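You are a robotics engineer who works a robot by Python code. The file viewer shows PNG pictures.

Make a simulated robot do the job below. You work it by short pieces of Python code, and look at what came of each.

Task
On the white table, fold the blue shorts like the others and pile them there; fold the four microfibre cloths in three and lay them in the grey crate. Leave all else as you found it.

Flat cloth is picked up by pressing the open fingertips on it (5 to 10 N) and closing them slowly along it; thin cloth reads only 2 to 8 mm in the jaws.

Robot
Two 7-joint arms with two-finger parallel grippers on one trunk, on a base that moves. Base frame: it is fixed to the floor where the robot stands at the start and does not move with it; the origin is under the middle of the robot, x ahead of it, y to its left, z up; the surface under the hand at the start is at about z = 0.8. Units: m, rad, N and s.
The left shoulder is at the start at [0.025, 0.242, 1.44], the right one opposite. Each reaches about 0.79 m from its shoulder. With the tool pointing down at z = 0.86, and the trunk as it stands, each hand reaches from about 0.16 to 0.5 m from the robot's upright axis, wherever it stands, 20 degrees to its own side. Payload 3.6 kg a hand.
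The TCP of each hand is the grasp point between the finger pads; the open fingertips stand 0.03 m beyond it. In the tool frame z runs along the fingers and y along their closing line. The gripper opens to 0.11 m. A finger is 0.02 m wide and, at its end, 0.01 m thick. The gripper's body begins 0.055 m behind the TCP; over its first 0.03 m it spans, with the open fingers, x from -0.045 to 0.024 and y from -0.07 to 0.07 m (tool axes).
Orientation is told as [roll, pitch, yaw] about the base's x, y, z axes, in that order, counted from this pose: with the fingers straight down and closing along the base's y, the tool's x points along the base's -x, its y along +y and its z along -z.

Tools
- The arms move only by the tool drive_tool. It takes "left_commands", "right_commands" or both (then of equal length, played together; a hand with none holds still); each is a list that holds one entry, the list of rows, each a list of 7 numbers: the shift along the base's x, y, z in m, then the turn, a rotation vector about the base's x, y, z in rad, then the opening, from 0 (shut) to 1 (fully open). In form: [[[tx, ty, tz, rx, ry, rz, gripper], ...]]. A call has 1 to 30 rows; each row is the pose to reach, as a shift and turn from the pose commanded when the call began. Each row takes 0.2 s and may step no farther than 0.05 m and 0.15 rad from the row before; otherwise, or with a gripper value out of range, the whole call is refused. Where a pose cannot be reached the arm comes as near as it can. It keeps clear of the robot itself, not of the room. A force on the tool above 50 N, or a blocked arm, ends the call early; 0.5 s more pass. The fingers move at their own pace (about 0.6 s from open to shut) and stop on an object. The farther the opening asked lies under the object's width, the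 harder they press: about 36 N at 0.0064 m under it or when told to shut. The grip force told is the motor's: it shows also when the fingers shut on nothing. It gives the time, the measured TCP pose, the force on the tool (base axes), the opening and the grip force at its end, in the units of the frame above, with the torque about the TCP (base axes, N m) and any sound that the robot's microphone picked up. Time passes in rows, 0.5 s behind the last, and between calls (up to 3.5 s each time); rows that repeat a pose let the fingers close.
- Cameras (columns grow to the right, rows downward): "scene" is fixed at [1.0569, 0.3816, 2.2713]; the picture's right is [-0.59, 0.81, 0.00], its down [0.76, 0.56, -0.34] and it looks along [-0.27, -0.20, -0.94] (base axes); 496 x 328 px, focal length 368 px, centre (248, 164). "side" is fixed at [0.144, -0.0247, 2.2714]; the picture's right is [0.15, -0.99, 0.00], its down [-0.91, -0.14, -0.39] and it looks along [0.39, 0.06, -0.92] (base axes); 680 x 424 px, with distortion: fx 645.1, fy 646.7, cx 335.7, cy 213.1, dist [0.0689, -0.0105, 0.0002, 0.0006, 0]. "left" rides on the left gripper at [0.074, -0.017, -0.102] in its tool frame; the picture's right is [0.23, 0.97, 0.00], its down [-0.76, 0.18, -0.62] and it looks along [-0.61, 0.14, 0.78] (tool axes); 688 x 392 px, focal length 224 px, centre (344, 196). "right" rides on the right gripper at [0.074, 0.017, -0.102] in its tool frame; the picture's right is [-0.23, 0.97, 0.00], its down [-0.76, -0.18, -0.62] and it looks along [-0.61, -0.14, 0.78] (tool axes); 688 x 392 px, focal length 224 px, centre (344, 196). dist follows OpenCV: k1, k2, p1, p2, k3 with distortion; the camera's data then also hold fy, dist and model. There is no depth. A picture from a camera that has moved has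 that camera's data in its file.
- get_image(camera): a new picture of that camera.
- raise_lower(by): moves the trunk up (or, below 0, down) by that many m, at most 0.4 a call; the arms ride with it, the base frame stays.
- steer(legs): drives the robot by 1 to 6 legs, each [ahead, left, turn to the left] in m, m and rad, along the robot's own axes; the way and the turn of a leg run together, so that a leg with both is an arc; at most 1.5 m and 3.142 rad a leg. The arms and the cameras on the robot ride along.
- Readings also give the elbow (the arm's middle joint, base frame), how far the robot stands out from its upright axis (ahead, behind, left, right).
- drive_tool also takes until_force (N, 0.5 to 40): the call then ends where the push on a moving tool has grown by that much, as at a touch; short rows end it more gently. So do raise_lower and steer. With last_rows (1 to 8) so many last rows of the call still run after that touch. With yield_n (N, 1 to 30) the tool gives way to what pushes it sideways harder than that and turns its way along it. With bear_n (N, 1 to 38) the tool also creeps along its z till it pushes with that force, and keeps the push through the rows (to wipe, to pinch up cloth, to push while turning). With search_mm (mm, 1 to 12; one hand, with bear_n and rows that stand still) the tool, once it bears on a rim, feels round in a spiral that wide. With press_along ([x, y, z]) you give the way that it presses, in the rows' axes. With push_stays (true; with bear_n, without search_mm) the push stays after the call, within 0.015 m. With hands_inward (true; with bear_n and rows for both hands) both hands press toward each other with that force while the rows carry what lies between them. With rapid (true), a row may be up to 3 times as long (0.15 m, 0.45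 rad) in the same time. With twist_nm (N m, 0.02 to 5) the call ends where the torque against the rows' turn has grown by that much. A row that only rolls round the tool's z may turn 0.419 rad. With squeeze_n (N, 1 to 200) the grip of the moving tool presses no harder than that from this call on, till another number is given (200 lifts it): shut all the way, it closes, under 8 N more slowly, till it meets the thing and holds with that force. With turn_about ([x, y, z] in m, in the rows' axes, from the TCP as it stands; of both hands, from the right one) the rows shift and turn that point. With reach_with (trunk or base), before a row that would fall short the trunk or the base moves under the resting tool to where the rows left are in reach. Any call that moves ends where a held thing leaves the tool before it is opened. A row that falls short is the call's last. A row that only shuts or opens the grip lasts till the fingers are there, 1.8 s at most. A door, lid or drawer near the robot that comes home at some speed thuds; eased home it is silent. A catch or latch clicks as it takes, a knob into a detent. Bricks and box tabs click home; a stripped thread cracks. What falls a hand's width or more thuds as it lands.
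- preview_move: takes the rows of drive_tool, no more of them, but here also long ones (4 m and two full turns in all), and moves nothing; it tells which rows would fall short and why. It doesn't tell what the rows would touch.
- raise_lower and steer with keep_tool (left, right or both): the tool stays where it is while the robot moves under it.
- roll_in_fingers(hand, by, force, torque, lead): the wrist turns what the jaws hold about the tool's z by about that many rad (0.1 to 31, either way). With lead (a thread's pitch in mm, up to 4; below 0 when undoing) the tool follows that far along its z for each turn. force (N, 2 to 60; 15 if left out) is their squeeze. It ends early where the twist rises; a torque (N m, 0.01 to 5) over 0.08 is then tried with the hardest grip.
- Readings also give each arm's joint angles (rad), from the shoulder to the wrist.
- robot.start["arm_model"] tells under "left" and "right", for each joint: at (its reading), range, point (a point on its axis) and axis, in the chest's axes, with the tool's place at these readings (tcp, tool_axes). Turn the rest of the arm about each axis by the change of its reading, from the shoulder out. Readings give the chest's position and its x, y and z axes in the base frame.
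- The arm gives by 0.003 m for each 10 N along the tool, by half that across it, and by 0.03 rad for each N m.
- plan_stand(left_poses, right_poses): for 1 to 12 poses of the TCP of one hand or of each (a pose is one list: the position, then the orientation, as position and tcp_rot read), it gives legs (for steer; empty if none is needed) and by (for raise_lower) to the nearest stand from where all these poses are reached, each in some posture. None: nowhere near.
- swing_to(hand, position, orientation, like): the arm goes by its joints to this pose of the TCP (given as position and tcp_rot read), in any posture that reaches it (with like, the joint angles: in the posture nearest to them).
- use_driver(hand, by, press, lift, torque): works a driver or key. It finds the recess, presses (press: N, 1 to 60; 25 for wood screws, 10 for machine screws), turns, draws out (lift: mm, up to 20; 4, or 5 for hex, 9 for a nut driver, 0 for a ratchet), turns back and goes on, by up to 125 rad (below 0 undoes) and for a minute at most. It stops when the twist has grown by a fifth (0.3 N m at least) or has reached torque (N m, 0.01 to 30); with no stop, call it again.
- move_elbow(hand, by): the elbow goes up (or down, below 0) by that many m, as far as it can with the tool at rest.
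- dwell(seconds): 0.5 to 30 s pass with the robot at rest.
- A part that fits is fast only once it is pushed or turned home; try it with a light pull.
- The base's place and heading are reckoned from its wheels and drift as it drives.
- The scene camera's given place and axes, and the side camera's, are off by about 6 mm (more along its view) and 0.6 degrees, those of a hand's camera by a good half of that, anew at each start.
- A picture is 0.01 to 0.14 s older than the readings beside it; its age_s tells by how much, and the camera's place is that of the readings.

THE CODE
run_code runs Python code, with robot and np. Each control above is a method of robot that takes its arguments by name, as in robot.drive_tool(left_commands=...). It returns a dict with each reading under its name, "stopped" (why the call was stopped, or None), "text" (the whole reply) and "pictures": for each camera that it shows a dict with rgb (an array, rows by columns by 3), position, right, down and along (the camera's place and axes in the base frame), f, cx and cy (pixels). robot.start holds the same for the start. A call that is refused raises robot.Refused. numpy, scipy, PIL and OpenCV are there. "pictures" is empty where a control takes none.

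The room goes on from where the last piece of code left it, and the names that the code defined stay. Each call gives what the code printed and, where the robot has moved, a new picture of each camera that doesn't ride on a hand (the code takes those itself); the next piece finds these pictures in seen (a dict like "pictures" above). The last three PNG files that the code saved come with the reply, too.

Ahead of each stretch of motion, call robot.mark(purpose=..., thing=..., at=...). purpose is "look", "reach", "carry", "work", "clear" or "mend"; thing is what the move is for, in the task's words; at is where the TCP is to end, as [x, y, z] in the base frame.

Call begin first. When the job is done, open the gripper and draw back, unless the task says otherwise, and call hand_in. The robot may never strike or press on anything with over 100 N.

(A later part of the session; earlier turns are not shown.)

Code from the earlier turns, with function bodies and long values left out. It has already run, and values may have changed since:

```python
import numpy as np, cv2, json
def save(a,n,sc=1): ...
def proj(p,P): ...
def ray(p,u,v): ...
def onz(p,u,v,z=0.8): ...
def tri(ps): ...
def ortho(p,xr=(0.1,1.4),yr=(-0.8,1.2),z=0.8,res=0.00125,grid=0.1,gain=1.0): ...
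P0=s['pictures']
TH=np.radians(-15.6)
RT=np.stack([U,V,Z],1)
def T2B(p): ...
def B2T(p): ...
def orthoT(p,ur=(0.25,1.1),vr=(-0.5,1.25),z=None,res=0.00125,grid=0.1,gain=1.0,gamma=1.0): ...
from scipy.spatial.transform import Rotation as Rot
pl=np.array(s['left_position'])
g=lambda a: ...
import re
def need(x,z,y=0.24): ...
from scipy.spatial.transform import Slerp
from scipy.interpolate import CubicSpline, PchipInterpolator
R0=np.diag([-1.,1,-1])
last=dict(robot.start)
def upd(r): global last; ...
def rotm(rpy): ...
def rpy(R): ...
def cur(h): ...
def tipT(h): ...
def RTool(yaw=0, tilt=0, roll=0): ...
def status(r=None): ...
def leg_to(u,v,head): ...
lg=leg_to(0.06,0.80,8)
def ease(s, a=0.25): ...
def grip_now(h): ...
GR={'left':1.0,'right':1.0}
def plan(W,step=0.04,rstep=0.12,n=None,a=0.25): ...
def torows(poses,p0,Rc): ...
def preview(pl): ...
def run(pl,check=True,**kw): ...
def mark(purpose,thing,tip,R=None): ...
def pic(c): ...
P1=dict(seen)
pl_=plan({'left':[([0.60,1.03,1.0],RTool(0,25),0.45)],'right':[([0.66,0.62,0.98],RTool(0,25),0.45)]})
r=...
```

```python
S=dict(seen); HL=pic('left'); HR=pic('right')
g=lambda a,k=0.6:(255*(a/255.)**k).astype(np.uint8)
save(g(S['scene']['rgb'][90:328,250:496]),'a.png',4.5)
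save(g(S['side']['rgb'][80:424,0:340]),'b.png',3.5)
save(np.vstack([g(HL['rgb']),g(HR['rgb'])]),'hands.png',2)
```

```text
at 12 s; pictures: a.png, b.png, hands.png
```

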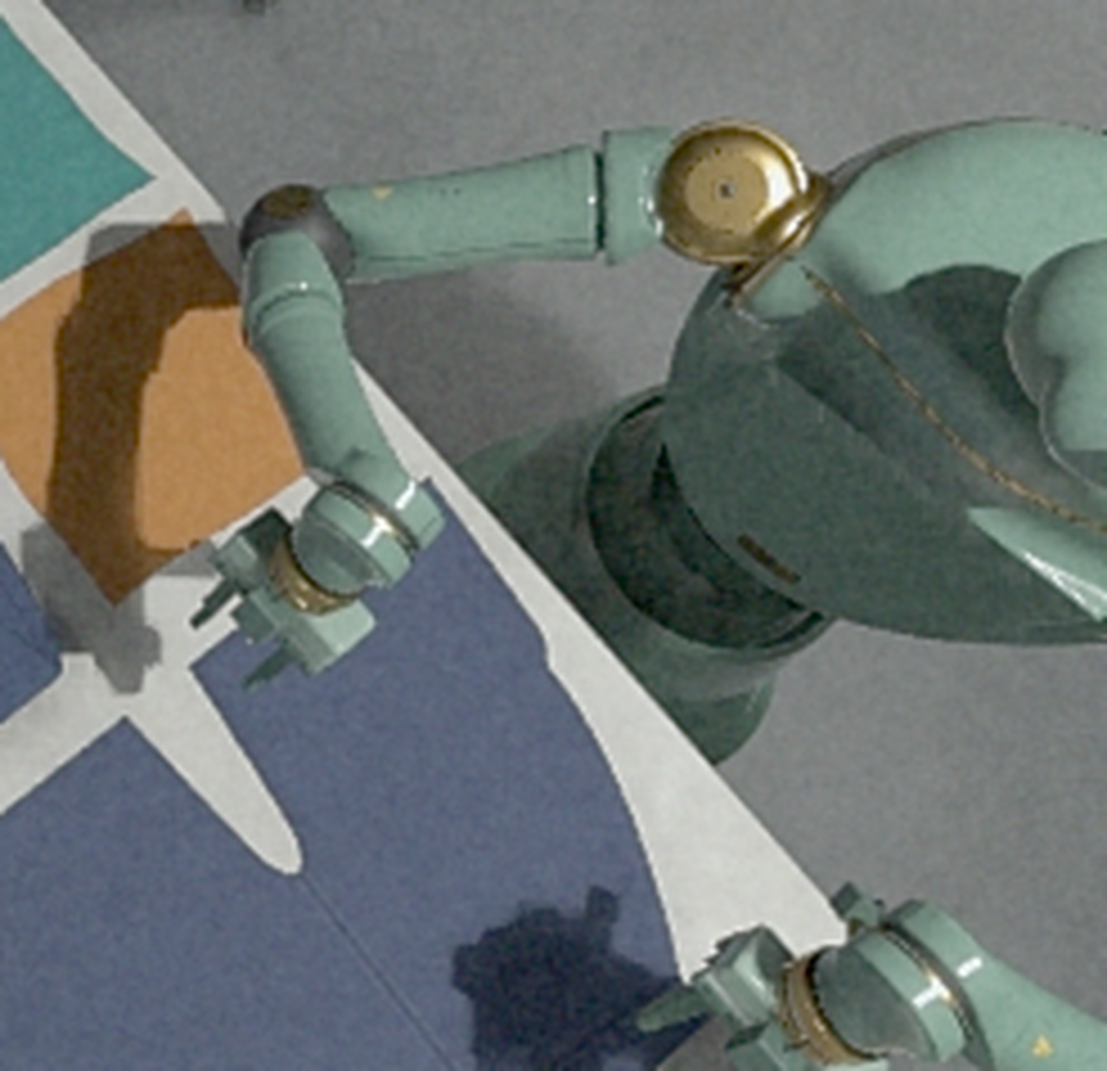

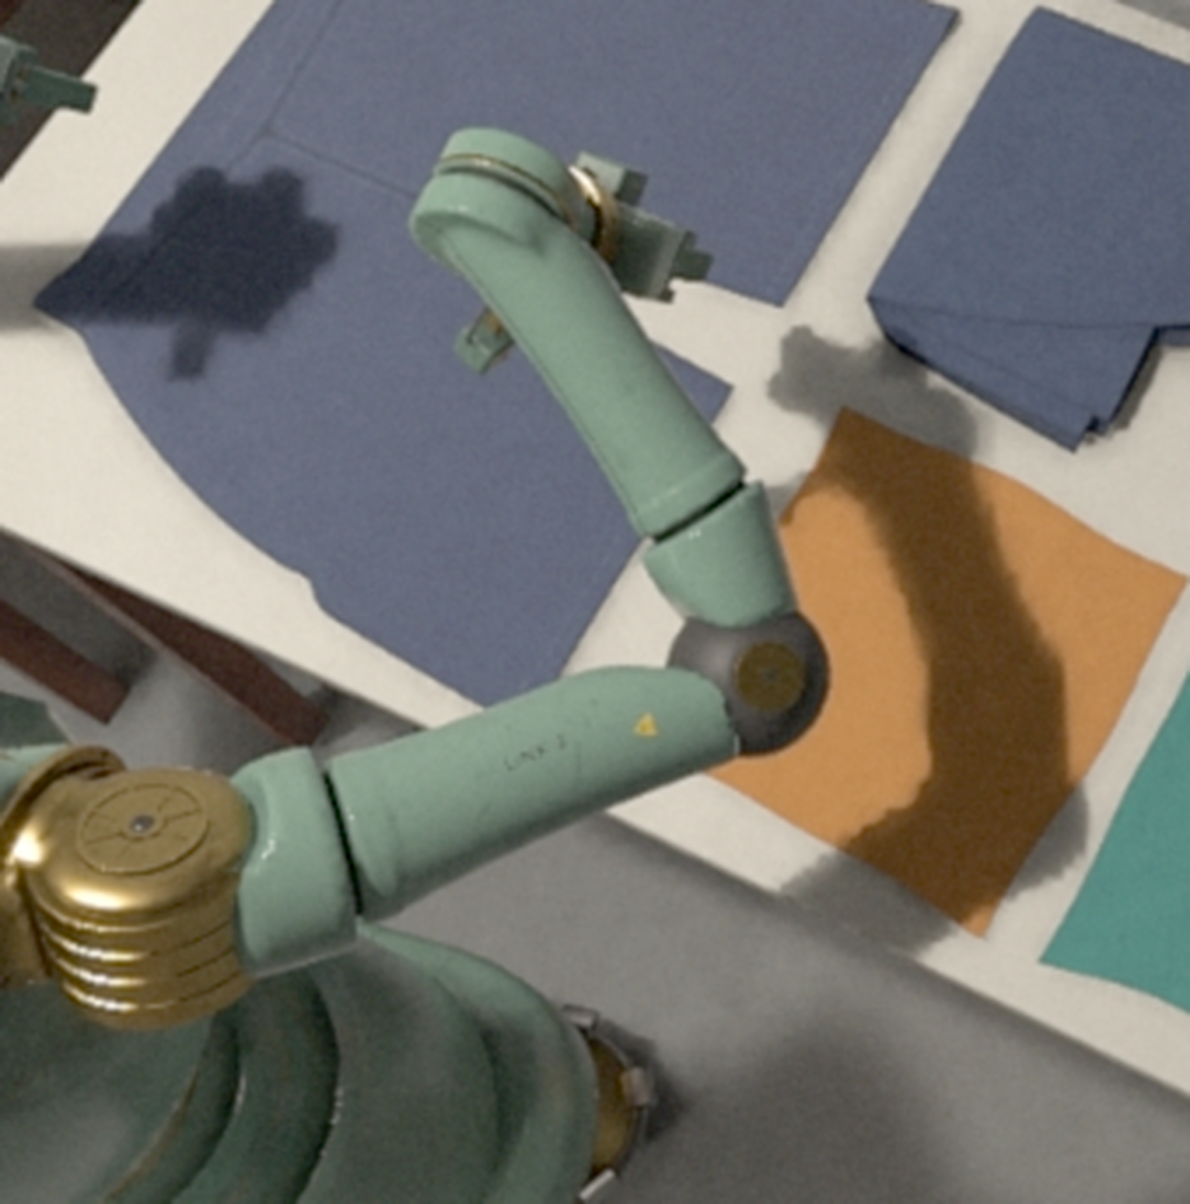

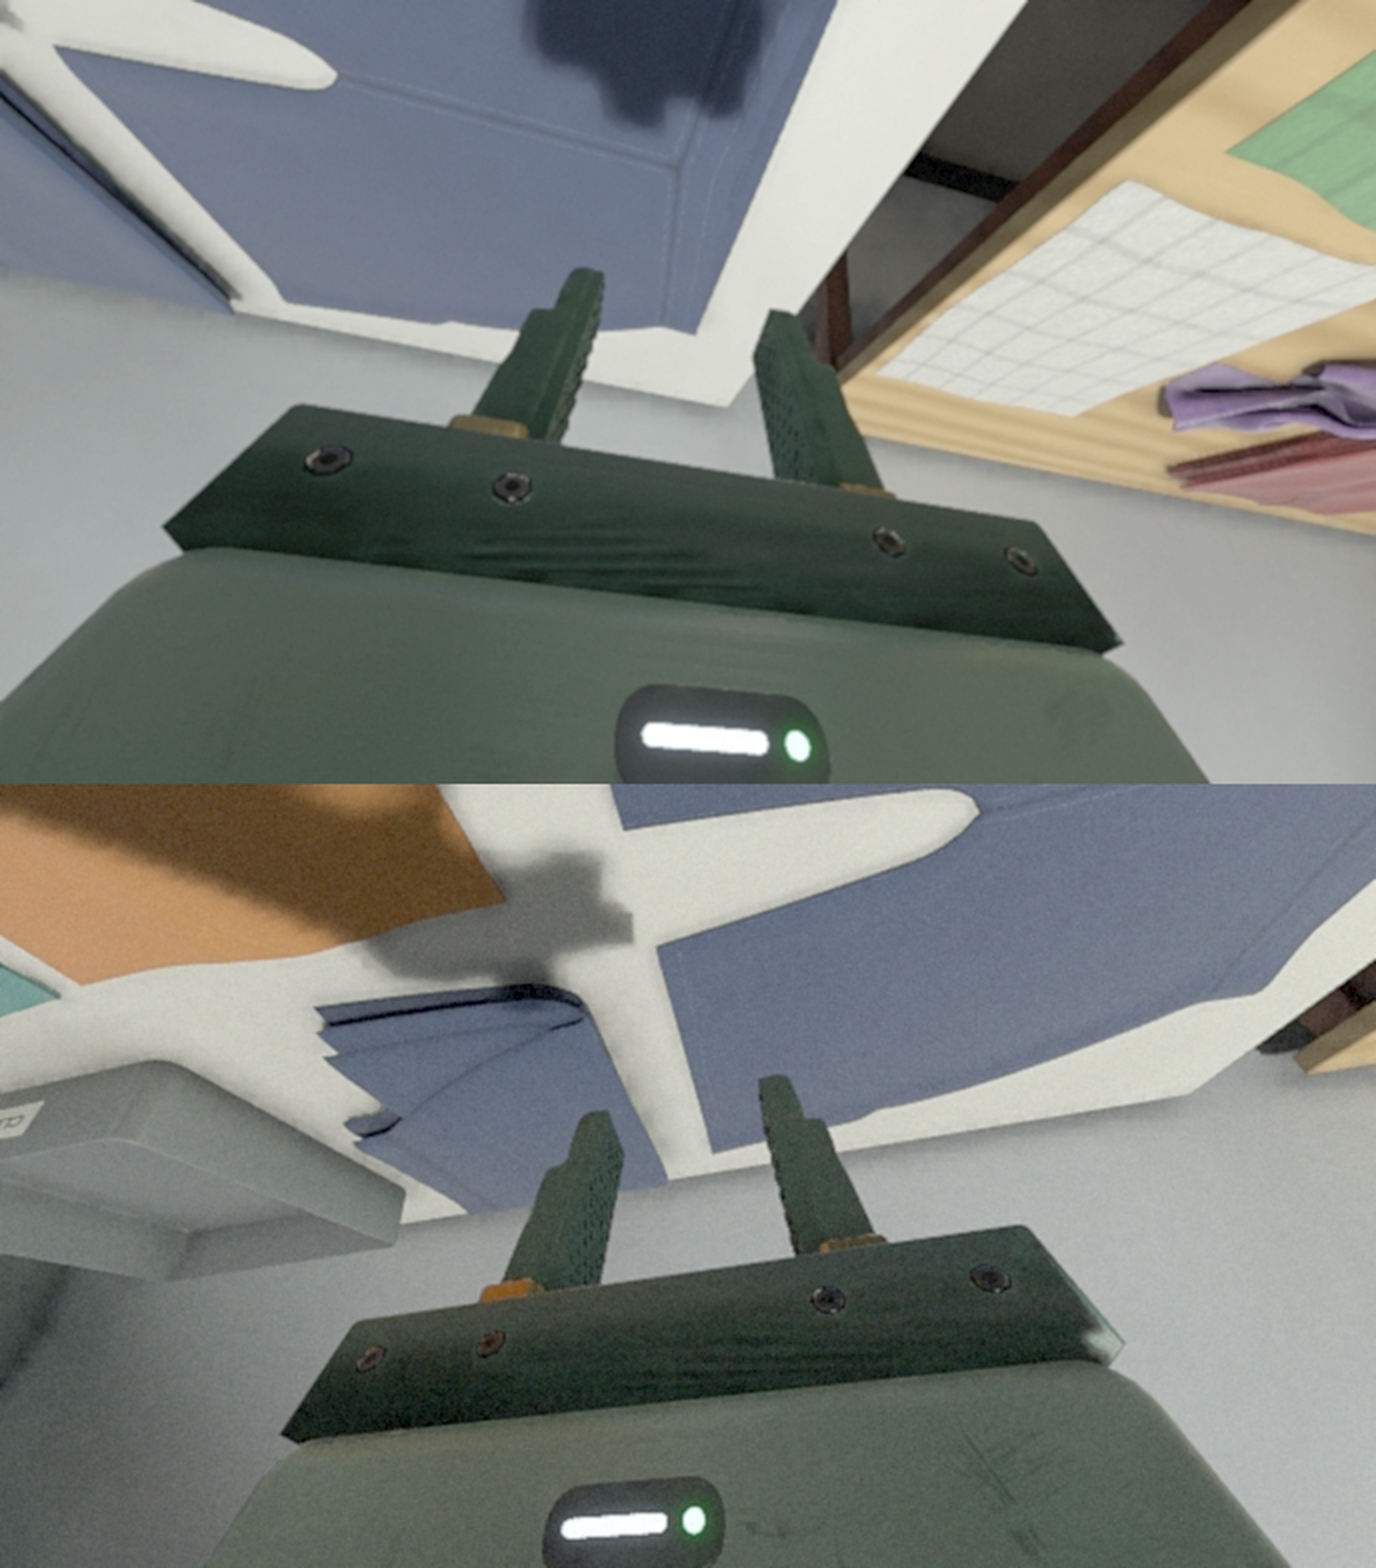

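```python
def inchest(p,rd):
    C=np.array(rd['chest position']);A=np.array(rd['chest axes'])
    q=dict(p);q['position']=A@(p['position']-C)
    for k in('right','down','along'):q[k]=A@p[k]
    return q
c0=inchest(P0['scene'],robot.start);c1=inchest(S['scene'],last)
print('plate',tri([(c0,935/3,50/3),(c1,250+770/4.5,90+558/4.5)]))
# draw rings of a guessed torso
im=cv2.resize(g(S['scene']['rgb']),None,fx=3,fy=3,interpolation=cv2.INTER_CUBIC)
for z,rx,ry in[(0,0.13,0.19),(-0.1,0.13,0.18),(-0.2,0.12,0.15),(-0.3,0.1,0.12),(-0.4,0.09,0.09)]:
    a=np.linspace(0,2*np.pi,60);P=np.stack([rx*np.cos(a),ry*np.sin(a),z+0*a],1)
    cv2.polylines(im,[(proj(c1,P)*3).astype(np.int32)],True,(255,0,0),1)
save(im[250:,800:],'a.png',1.6)
for nm,p,u,v in[('R hem far',HR,712,1152-784),('R hem in far',HR,657,946-784),('R hem in near',HR,625,830-784),('R crotch',HR,979,811-784),('R orange',HR,506,903-784),('R waist far',HR,1265,992-784),('L waist far',HL,697,334),('L crotch',HL,338,76),('L hem far',HL,286,302),('L hem in far',HL,55,46)]:
    print(nm,B2T(onz(p,u/2,v/2,0.80)).round(3))
for nm,a,b in[('crotch',(979,811-784),(338,76)),('waist far',(1265,992-784),(697,334)),('hem far',(712,1152-784),(286,302)),('hem in',(657,946-784),(55,46))]:
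    X,e=tri([(HR,a[0]/2,a[1]/2),(HL,b[0]/2,b[1]/2)]);print(nm,B2T(X).round(3),e)
save(np.vstack([orthoT(HL,(0.45,1.1),(0.4,1.2),z=0.8,res=0.001,gain=1.3),orthoT(HR,(0.45,1.1),(0.4,1.2),z=0.8,res=0.001,gain=1.3)]),'b.png')
```

```text
plate (array([ 0.12511597, -0.00861396, -0.27825545]), [array([-0.2,  0.1]), array([ 0.2, -0. ])])
R hem far [1.011 0.595 0.8  ]
R hem in far [0.728 0.603 0.8  ]
R hem in near [0.66  0.605 0.8  ]
R crotch [0.699 0.792 0.8  ]
R orange [0.678 0.526 0.8  ]
R waist far [0.914 1.099 0.8  ]
L waist far [0.895 1.084 0.8  ]
L crotch [0.692 0.799 0.8  ]
L hem far [1.003 0.602 0.8  ]
L hem in far [0.722 0.616 0.8  ]
crotch [0.699 0.794 0.795] [array([-0. , -2.8]), array([0.5, 2.3])]
waist far [0.899 1.084 0.804] [array([-0.2, -3.3]), array([-0.4,  2.3])]
hem far [1.014 0.594 0.796] [array([-0.2, -0.7]), array([-0.1,  0.7])]
hem in [0.732 0.602 0.791] [array([-0.5, -1.5]), array([0.8, 1.8])]
at 12 s; pictures: a.png, b.png
```

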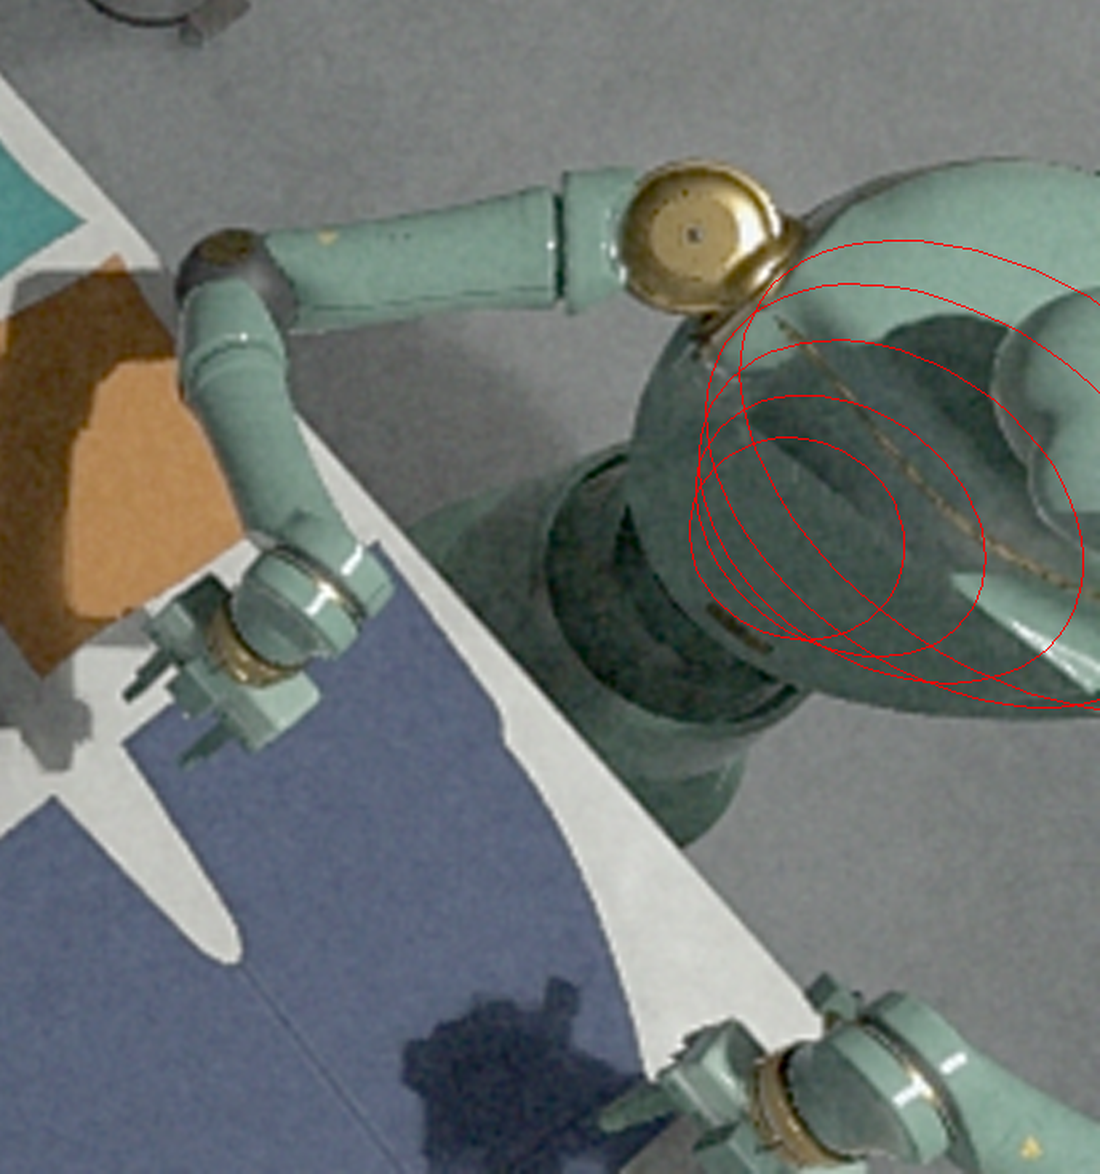

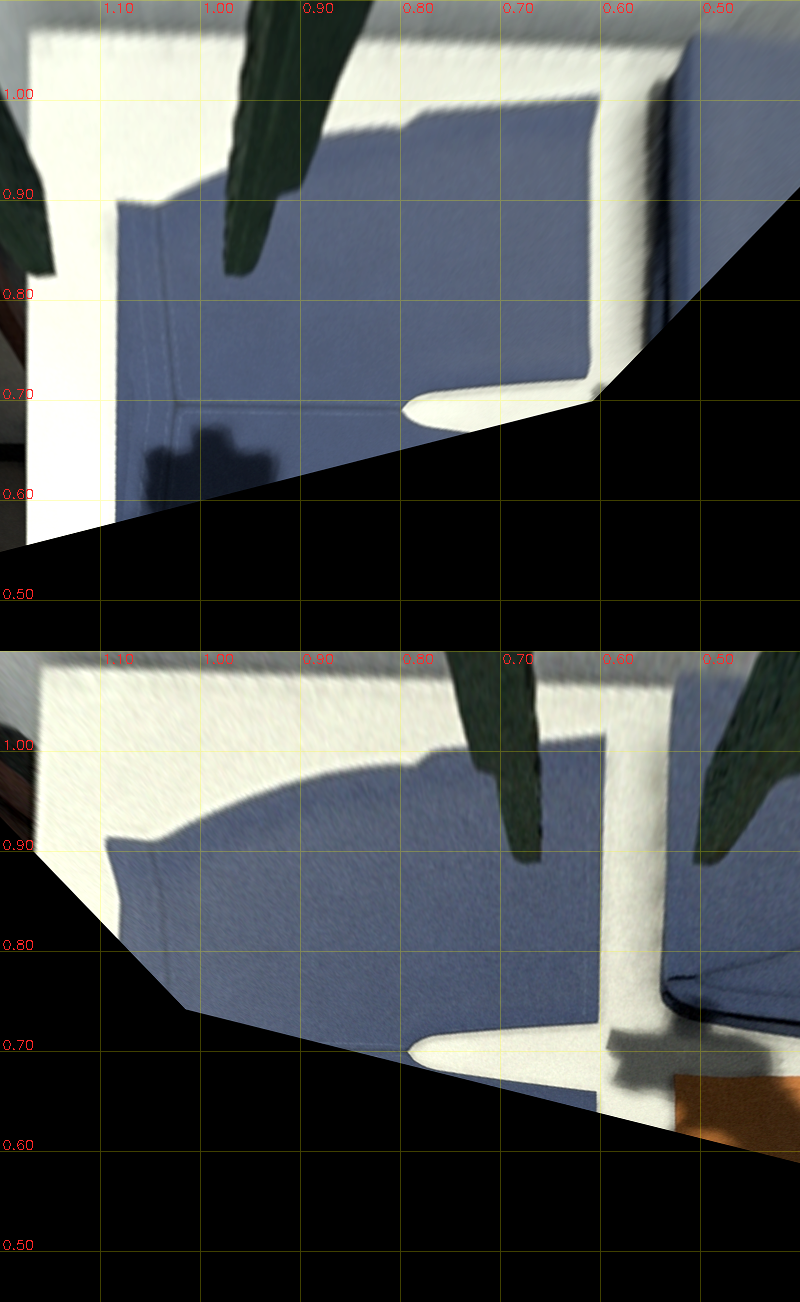

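```python
lg=leg_to(0.185,0.785,9);print(lg)
r=upd(robot.steer(legs=[lg]));status()
for tl,tr in[(20,25),(25,30),(30,35),(35,40)]:
    pl_=plan({'left':[([0.885,1.055,0.80],RTool(0,tl),0.41)],'right':[([1.002,0.628,0.80],RTool(0,tr),0.41)]})
    print(tl,tr,preview(pl_)[:400])
```

```text
[0.12141588557861611, -0.05646946053688951, 0.003808269368374251]
left tipT [0.7298 0.995  0.9999] ypr [ 0.4 25.1 -0.2] w 0.051 gf 0.0 F [0.1, -0.1, -0.1] elbowT [0.482 1.229 1.123] q [1.681, 0.599, -1.265, 1.861, 1.843, -1.984, 1.693]
right tipT [0.7927 0.5852 0.9808] ypr [ 0.4 24.8 -0. ] w 0.0486 gf 0.0 F [0.2, -0.2, 0.0] elbowT [0.55  0.376 1.047] q [1.26, 0.831, -0.756, 1.927, 1.838, -2.311, 1.759]
t 14.6 stopped None baseT [0.189 0.782] head 8.9 chestT [0.256 0.793 1.141] chest z [0.19  0.03  0.981] trunk [-0.254, 0.509] out [0.58, 0.31, 0.46, 0.54]
20 25 right hand would fall short: row 8, 9 (row 8: the arm is stretched; short by 0.004 m and 0.0 rad; the last pose is in reach with the trunk moved by -0.1 m; with reach_with the robot looks for a place from which the rows are in reach)
25 30 every row is in reach
30 35 every row is in reach
35 40 every row is in reach
at 15 s; pictures: scene, side
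```

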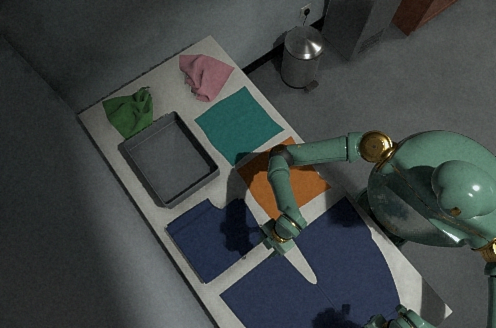

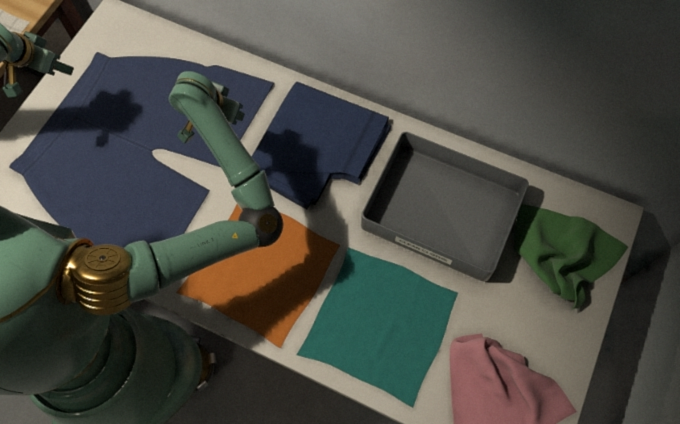

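```python
RL=RTool(0,25);RR=RTool(0,31)
mark('reach','blue shorts',[1.0,0.628,0.80],RR)
r=run(plan({'left':[([0.88,1.055,0.84],RL,0.41)],'right':[([0.995,0.628,0.84],RR,0.41)]}));status()
def drawtips(im,h,ur,vr,res):
    p,R=cur(h);w=last[h+'_width']
    for sg in(-1,1):
        P=np.array([B2T(p+R@np.array([x,sg*(w/2+y),0.03])) for x,y in[(-.01,0),(.01,0),(.01,.01),(-.01,.01)]])
        cv2.polylines(im,[np.stack([(vr[1]-P[:,1])/res,(ur[1]-P[:,0])/res],1).astype(np.int32)],True,(255,0,0),1)
def handviews(hs=('left','right'),z=0.80,half=0.09,name='hv.png',gain=1.3):
    global HP
    HP={};raw=[];oo=[]
    for h in hs:
        p=HP[h]=pic(h);t=tipT(h);ur=(round(t[0]-half,2),round(t[0]-half,2)+2*half);vr=(round(t[1]-half,2),round(t[1]-half,2)+2*half);res=2*half/600
        o=orthoT(p,ur,vr,z=z,res=res,grid=0.02 if half<0.13 else 0.05,gain=gain)[:600,:600].copy();drawtips(o,h,ur,vr,res)
        rw=cv2.resize(g(p['rgb'][:300,94:594],0.7),(1000,600),interpolation=cv2.INTER_CUBIC)
        oo.append(np.hstack([rw,o]))
    save(np.vstack(oo),name)
handviews()
```

```text
left tipT [0.8798 1.0553 0.8412] ypr [ 0.1 24.9  0. ] w 0.045 gf 0.2 F [-0.1, 0.0, -0.1] elbowT [0.513 1.15  1.044] q [1.415, 0.314, -1.178, 0.969, 1.365, -1.431, 0.869]
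right tipT [0.9943 0.6281 0.8408] ypr [ 0.  31.1 -0.1] w 0.0456 gf 0.1 F [0.1, 0.0, -0.1] elbowT [0.605 0.536 1.03 ] q [1.337, 0.279, -0.782, 0.716, 0.969, -1.351, 0.819]
t 17.4 stopped None baseT [0.189 0.782] head 8.9 chestT [0.256 0.793 1.141] chest z [0.19  0.03  0.981] trunk [-0.254, 0.509] out [0.79, 0.31, 0.39, 0.38]
at 17 s; pictures: scene, side, hv.png
```

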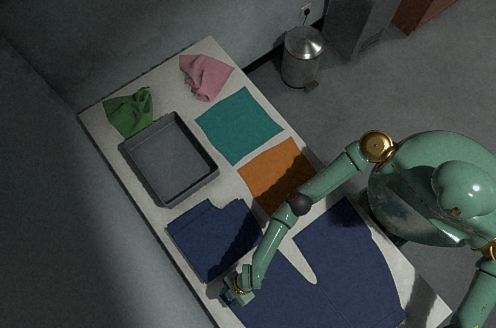

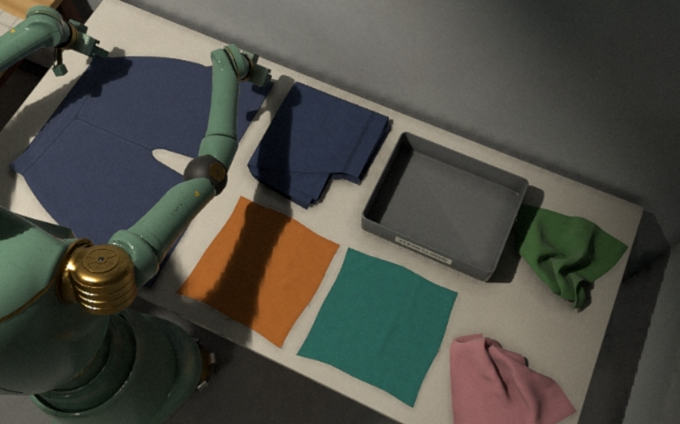

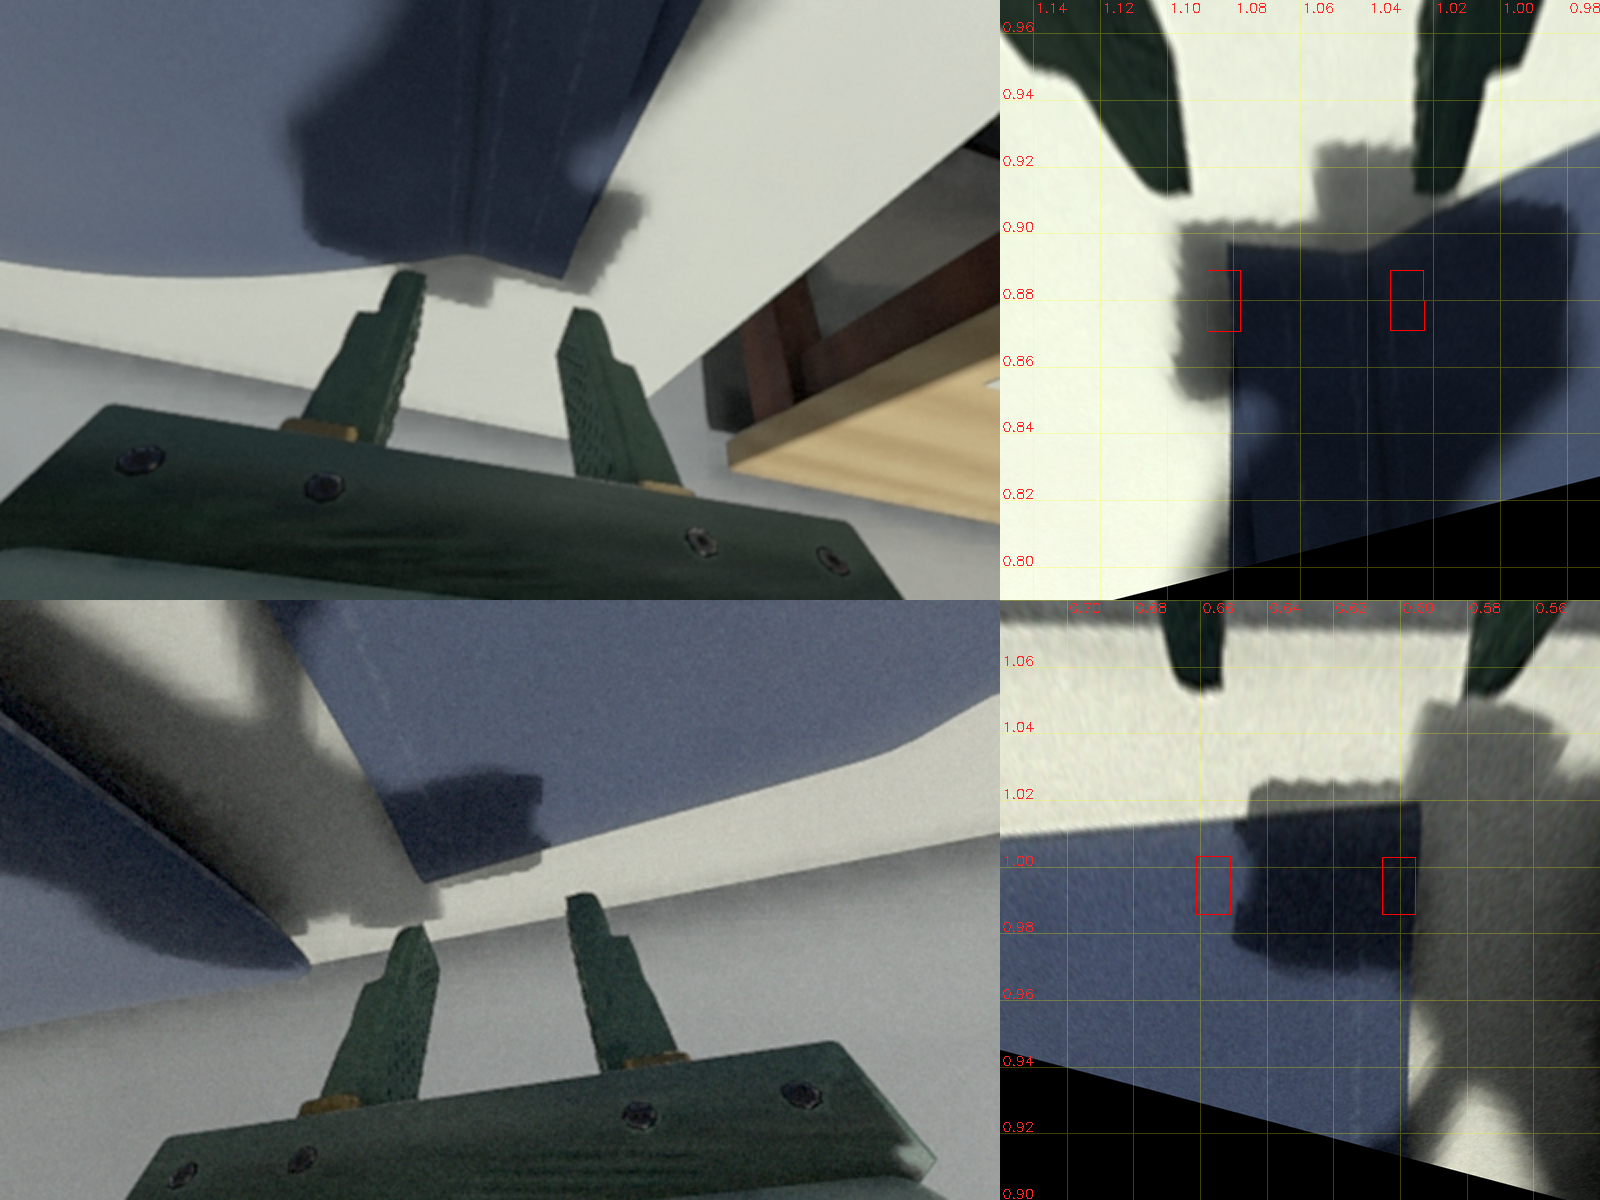

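```python
r=run(plan({'left':[([0.888,1.049,0.815],RL,0.41)],'right':[([1.006,0.628,0.815],RR,0.41)]}))
rows=[[0,0,0,0,0,0,0.41]]*6
r=upd(robot.drive_tool(left_commands=[rows],right_commands=[rows],bear_n=7,press_along=[0,0,-1]));print(r['text']);status()
handviews()
```

```text
t: 19.8
left_position: [1.1245, 0.7748, 0.8295]
left_tcp_rot: [0.004, -0.441, -0.274]
left_contact_force: [-0.8, 0.6, 6.9]
left_mean force: [0.04, 0.11, 1.56]
left_wrist_torque: [0.2, -0.06, 0.05]
left_width: 0.045
left_grasp_force: 0.4
left_joint angles: [1.377, 0.232, -1.185, 0.812, 1.293, -1.3, 0.77]
left_elbow: [0.801, 0.9451, 1.0311]
right_position: [1.1226, 0.3389, 0.8288]
right_tcp_rot: [-0.002, -0.546, -0.272]
right_contact_force: [-0.1, -0.8, 5.7]
right_mean force: [0.36, -0.24, 1.54]
right_wrist_torque: [-0.12, 0.03, 0.0]
right_width: 0.0459
right_grasp_force: 0.3
right_joint angles: [1.443, 0.11, -0.798, 0.218, 0.927, -1.021, 0.539]
right_elbow: [0.75, 0.4053, 1.0589]
left joints allow a turn about the tool's z of: [3.665, -2.269]
right joints allow a turn about the tool's z of: [2.443, -3.491]
trunk travel left (down, up): [-0.254, 0.509]
robot x, y, heading: [0.3928, 0.7025, -0.117]
stands out: [0.8, 0.31, 0.36, 0.33]
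chest position: [0.4581, 0.696, 1.1412]
chest axes: [[0.9751, -0.1135, -0.1906], [0.1156, 0.9933, -0.0003], [0.1894, -0.0218, 0.9817]]
left tipT [0.8875 1.0488 0.8024] ypr [-0.1 25.3  0.2] w 0.045 gf 0.4 F [-0.8, 0.6, 6.9] elbowT [0.517 1.126 1.031] q [1.377, 0.232, -1.185, 0.812, 1.293, -1.3, 0.77]
right tipT [1.0057 0.6282 0.8032] ypr [ 0.  31.3 -0.1] w 0.0459 gf 0.3 F [-0.1, -0.8, 5.7] elbowT [0.613 0.592 1.059] q [1.443, 0.11, -0.798, 0.218, 0.927, -1.021, 0.539]
t 19.8 stopped None baseT [0.189 0.782] head 8.9 chestT [0.254 0.794 1.141] chest z [0.188 0.03  0.982] trunk [-0.254, 0.509] out [0.8, 0.31, 0.36, 0.33]
at 20 s; pictures: scene, side, hv.png
```

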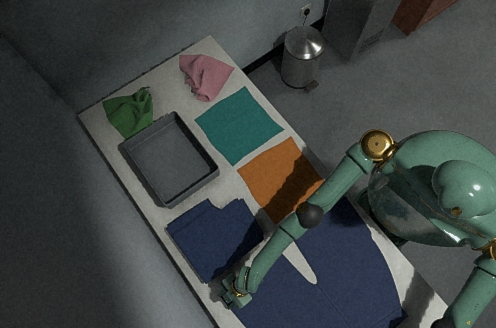

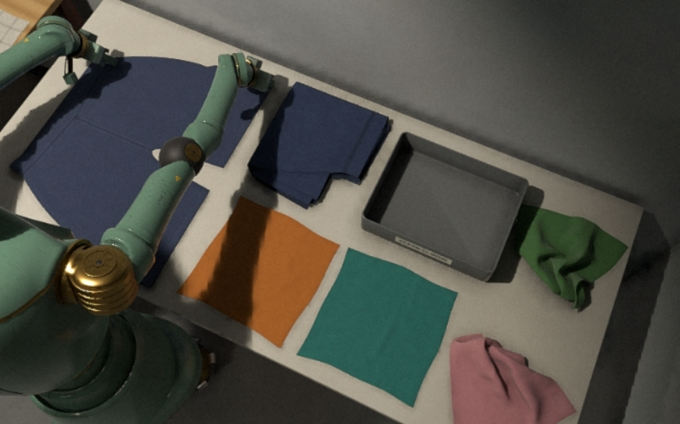

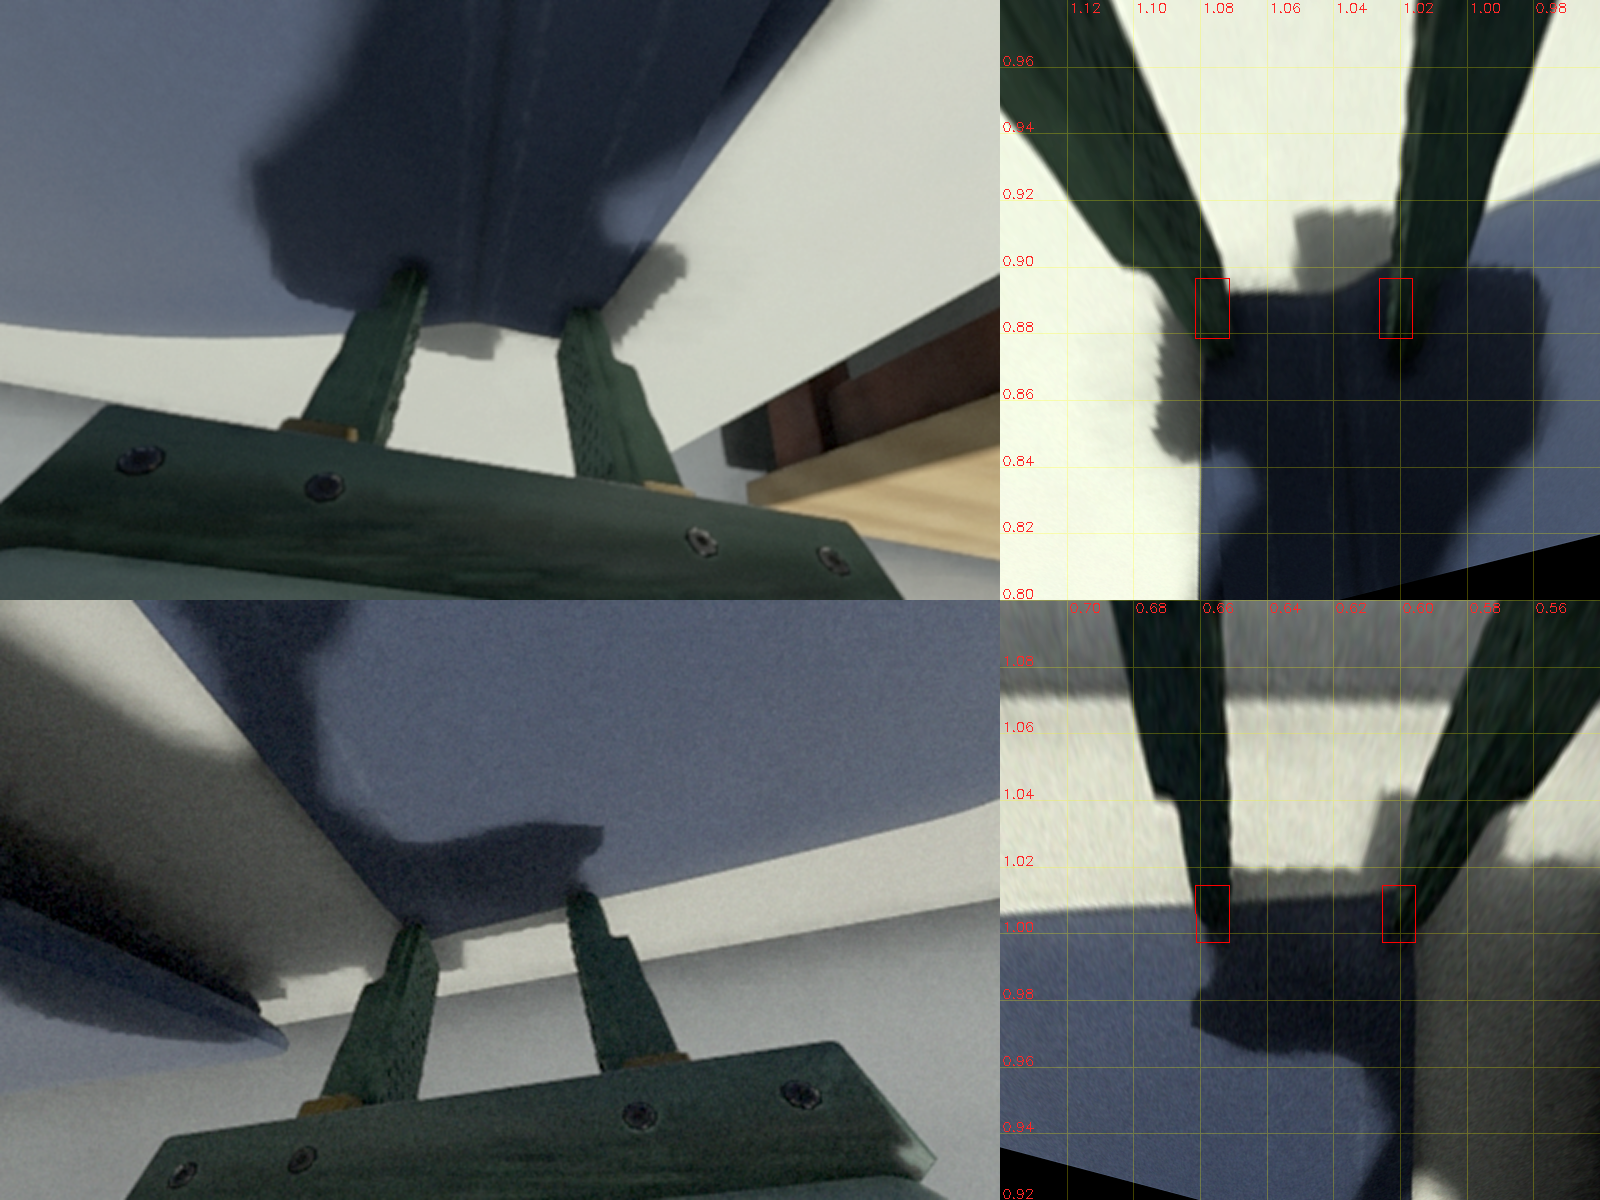

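```python
def pinch(shift,n=7,bear=7,pre=0,hold=2,along=[0,0,-1],**kw):
    k={}
    for h,d in shift.items():
        g0=GR[h];d=T2B(d)
        rows=[[0,0,0,0,0,0,g0]]*pre+[[*map(float,d*i/n),0,0,0,float(g0*(1-i/n))] for i in range(1,n+1)]
        rows+=[rows[-1]]*hold; k[h+'_commands']=[rows]
    r=upd(robot.drive_tool(**k,bear_n=bear,press_along=along,**kw))
    for h in shift: GR[h]=0.0
    return r
mark('work','blue shorts',[0.39,0.65,0.81],RR)
r=pinch({'left':[0,-0.02,0],'right':[0,0.02,0]});status()
handviews()
```

```text
left tipT [0.8874 1.0379 0.8021] ypr [-0.1 25.6  0.4] w 0.0195 gf 0.4 F [0.8, 1.3, 6.6] elbowT [0.518 1.122 1.03 ] q [1.374, 0.22, -1.192, 0.829, 1.276, -1.307, 0.806]
right tipT [1.0048 0.6364 0.8031] ypr [ 0.  31.2 -0.1] w 0.0177 gf 0.8 F [-0.4, -1.7, 6.1] elbowT [0.613 0.598 1.06 ] q [1.45, 0.089, -0.799, 0.202, 0.918, -1.018, 0.552]
t 21.1 stopped None baseT [0.189 0.782] head 8.9 chestT [0.254 0.793 1.141] chest z [0.189 0.03  0.982] trunk [-0.254, 0.509] out [0.8, 0.31, 0.36, 0.32]
at 21 s; pictures: scene, side, hv.png
```

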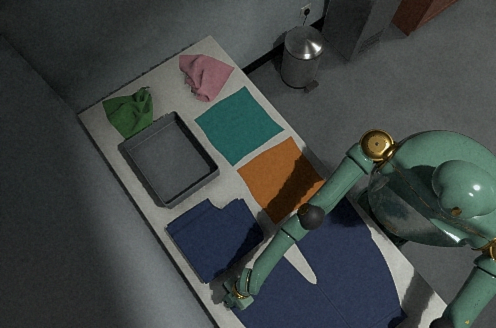

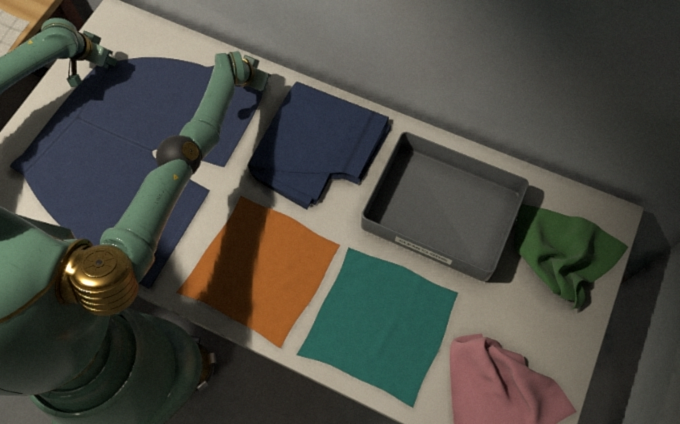

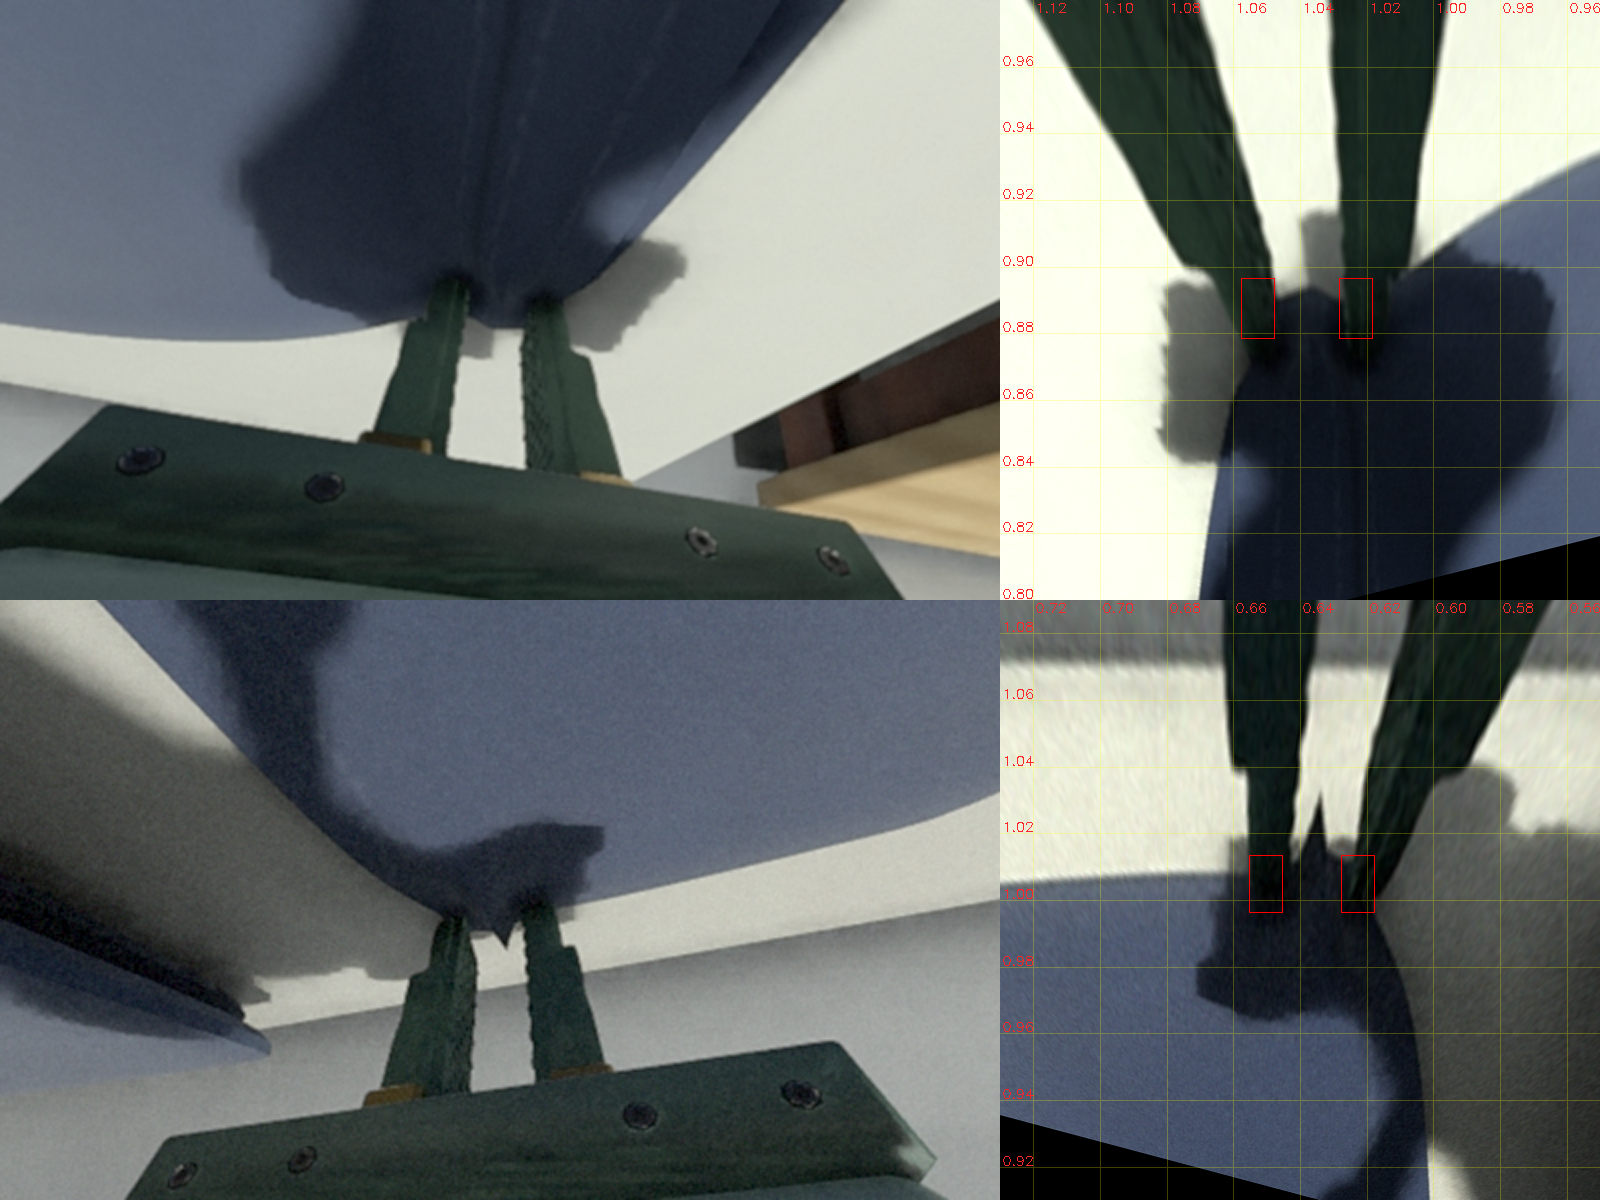

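```python
print(r['text'])
```

```text
t: 21.1
left_position: [1.1213, 0.7643, 0.8292]
left_tcp_rot: [0.007, -0.447, -0.274]
left_contact_force: [0.8, 1.3, 6.6]
left_wrist_torque: [0.09, -0.07, 0.03]
left_width: 0.0195
left_grasp_force: 0.4
left_joint angles: [1.374, 0.22, -1.192, 0.829, 1.276, -1.307, 0.806]
left_elbow: [0.8003, 0.941, 1.0301]
right_position: [1.124, 0.347, 0.8288]
right_tcp_rot: [-0.002, -0.545, -0.272]
right_contact_force: [-0.4, -1.7, 6.1]
right_wrist_torque: [-0.12, -0.08, 0.0]
right_width: 0.0177
right_grasp_force: 0.8
right_joint angles: [1.45, 0.089, -0.799, 0.202, 0.918, -1.018, 0.552]
right_elbow: [0.7509, 0.4109, 1.0599]
right hand out of reach, approached as far as the arm can: row 4 (row 4: the arm is stretched; short by 0.002 m and 0.0 rad)
left joints allow a turn about the tool's z of: [3.84, -2.269]
right joints allow a turn about the tool's z of: [0.524, -0.698]
trunk travel left (down, up): [-0.254, 0.509]
robot x, y, heading: [0.3928, 0.7025, -0.117]
stands out: [0.8, 0.31, 0.36, 0.32]
chest position: [0.4583, 0.6958, 1.141]
chest axes: [[0.975, -0.1136, -0.191], [0.1157, 0.9933, -0.0002], [0.1897, -0.0219, 0.9816]]
at 21 s; pictures: none, as the robot has not moved
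```

```python
GR['left']=0.17;GR['right']=0.16
r=pinch({'left':[0,-0.008,0],'right':[-0.004,0.004,0]},n=3,hold=2);status();print([l for l in r['text'].split('\n') if 'reach' in l])
handviews()
```

```text
left tipT [0.887  1.0296 0.8022] ypr [ 0.1 25.5  0. ] w 0.0048 gf 4.5 F [0.6, 1.7, 7.1] elbowT [0.518 1.115 1.032] q [1.368, 0.199, -1.192, 0.808, 1.272, -1.297, 0.806]
right tipT [1.0017 0.6411 0.8029] ypr [ 0.  31.3 -0.1] w 0.003 gf 36.2 F [0.8, -2.2, 7.8] elbowT [0.61  0.592 1.054] q [1.415, 0.108, -0.806, 0.279, 0.906, -1.047, 0.604]
t 22.3 stopped None baseT [0.189 0.782] head 8.9 chestT [0.253 0.793 1.144] chest z [0.185 0.029 0.982] trunk [-0.254, 0.509] out [0.79, 0.31, 0.36, 0.32]
[]
at 22 s; pictures: scene, side, hv.png
```

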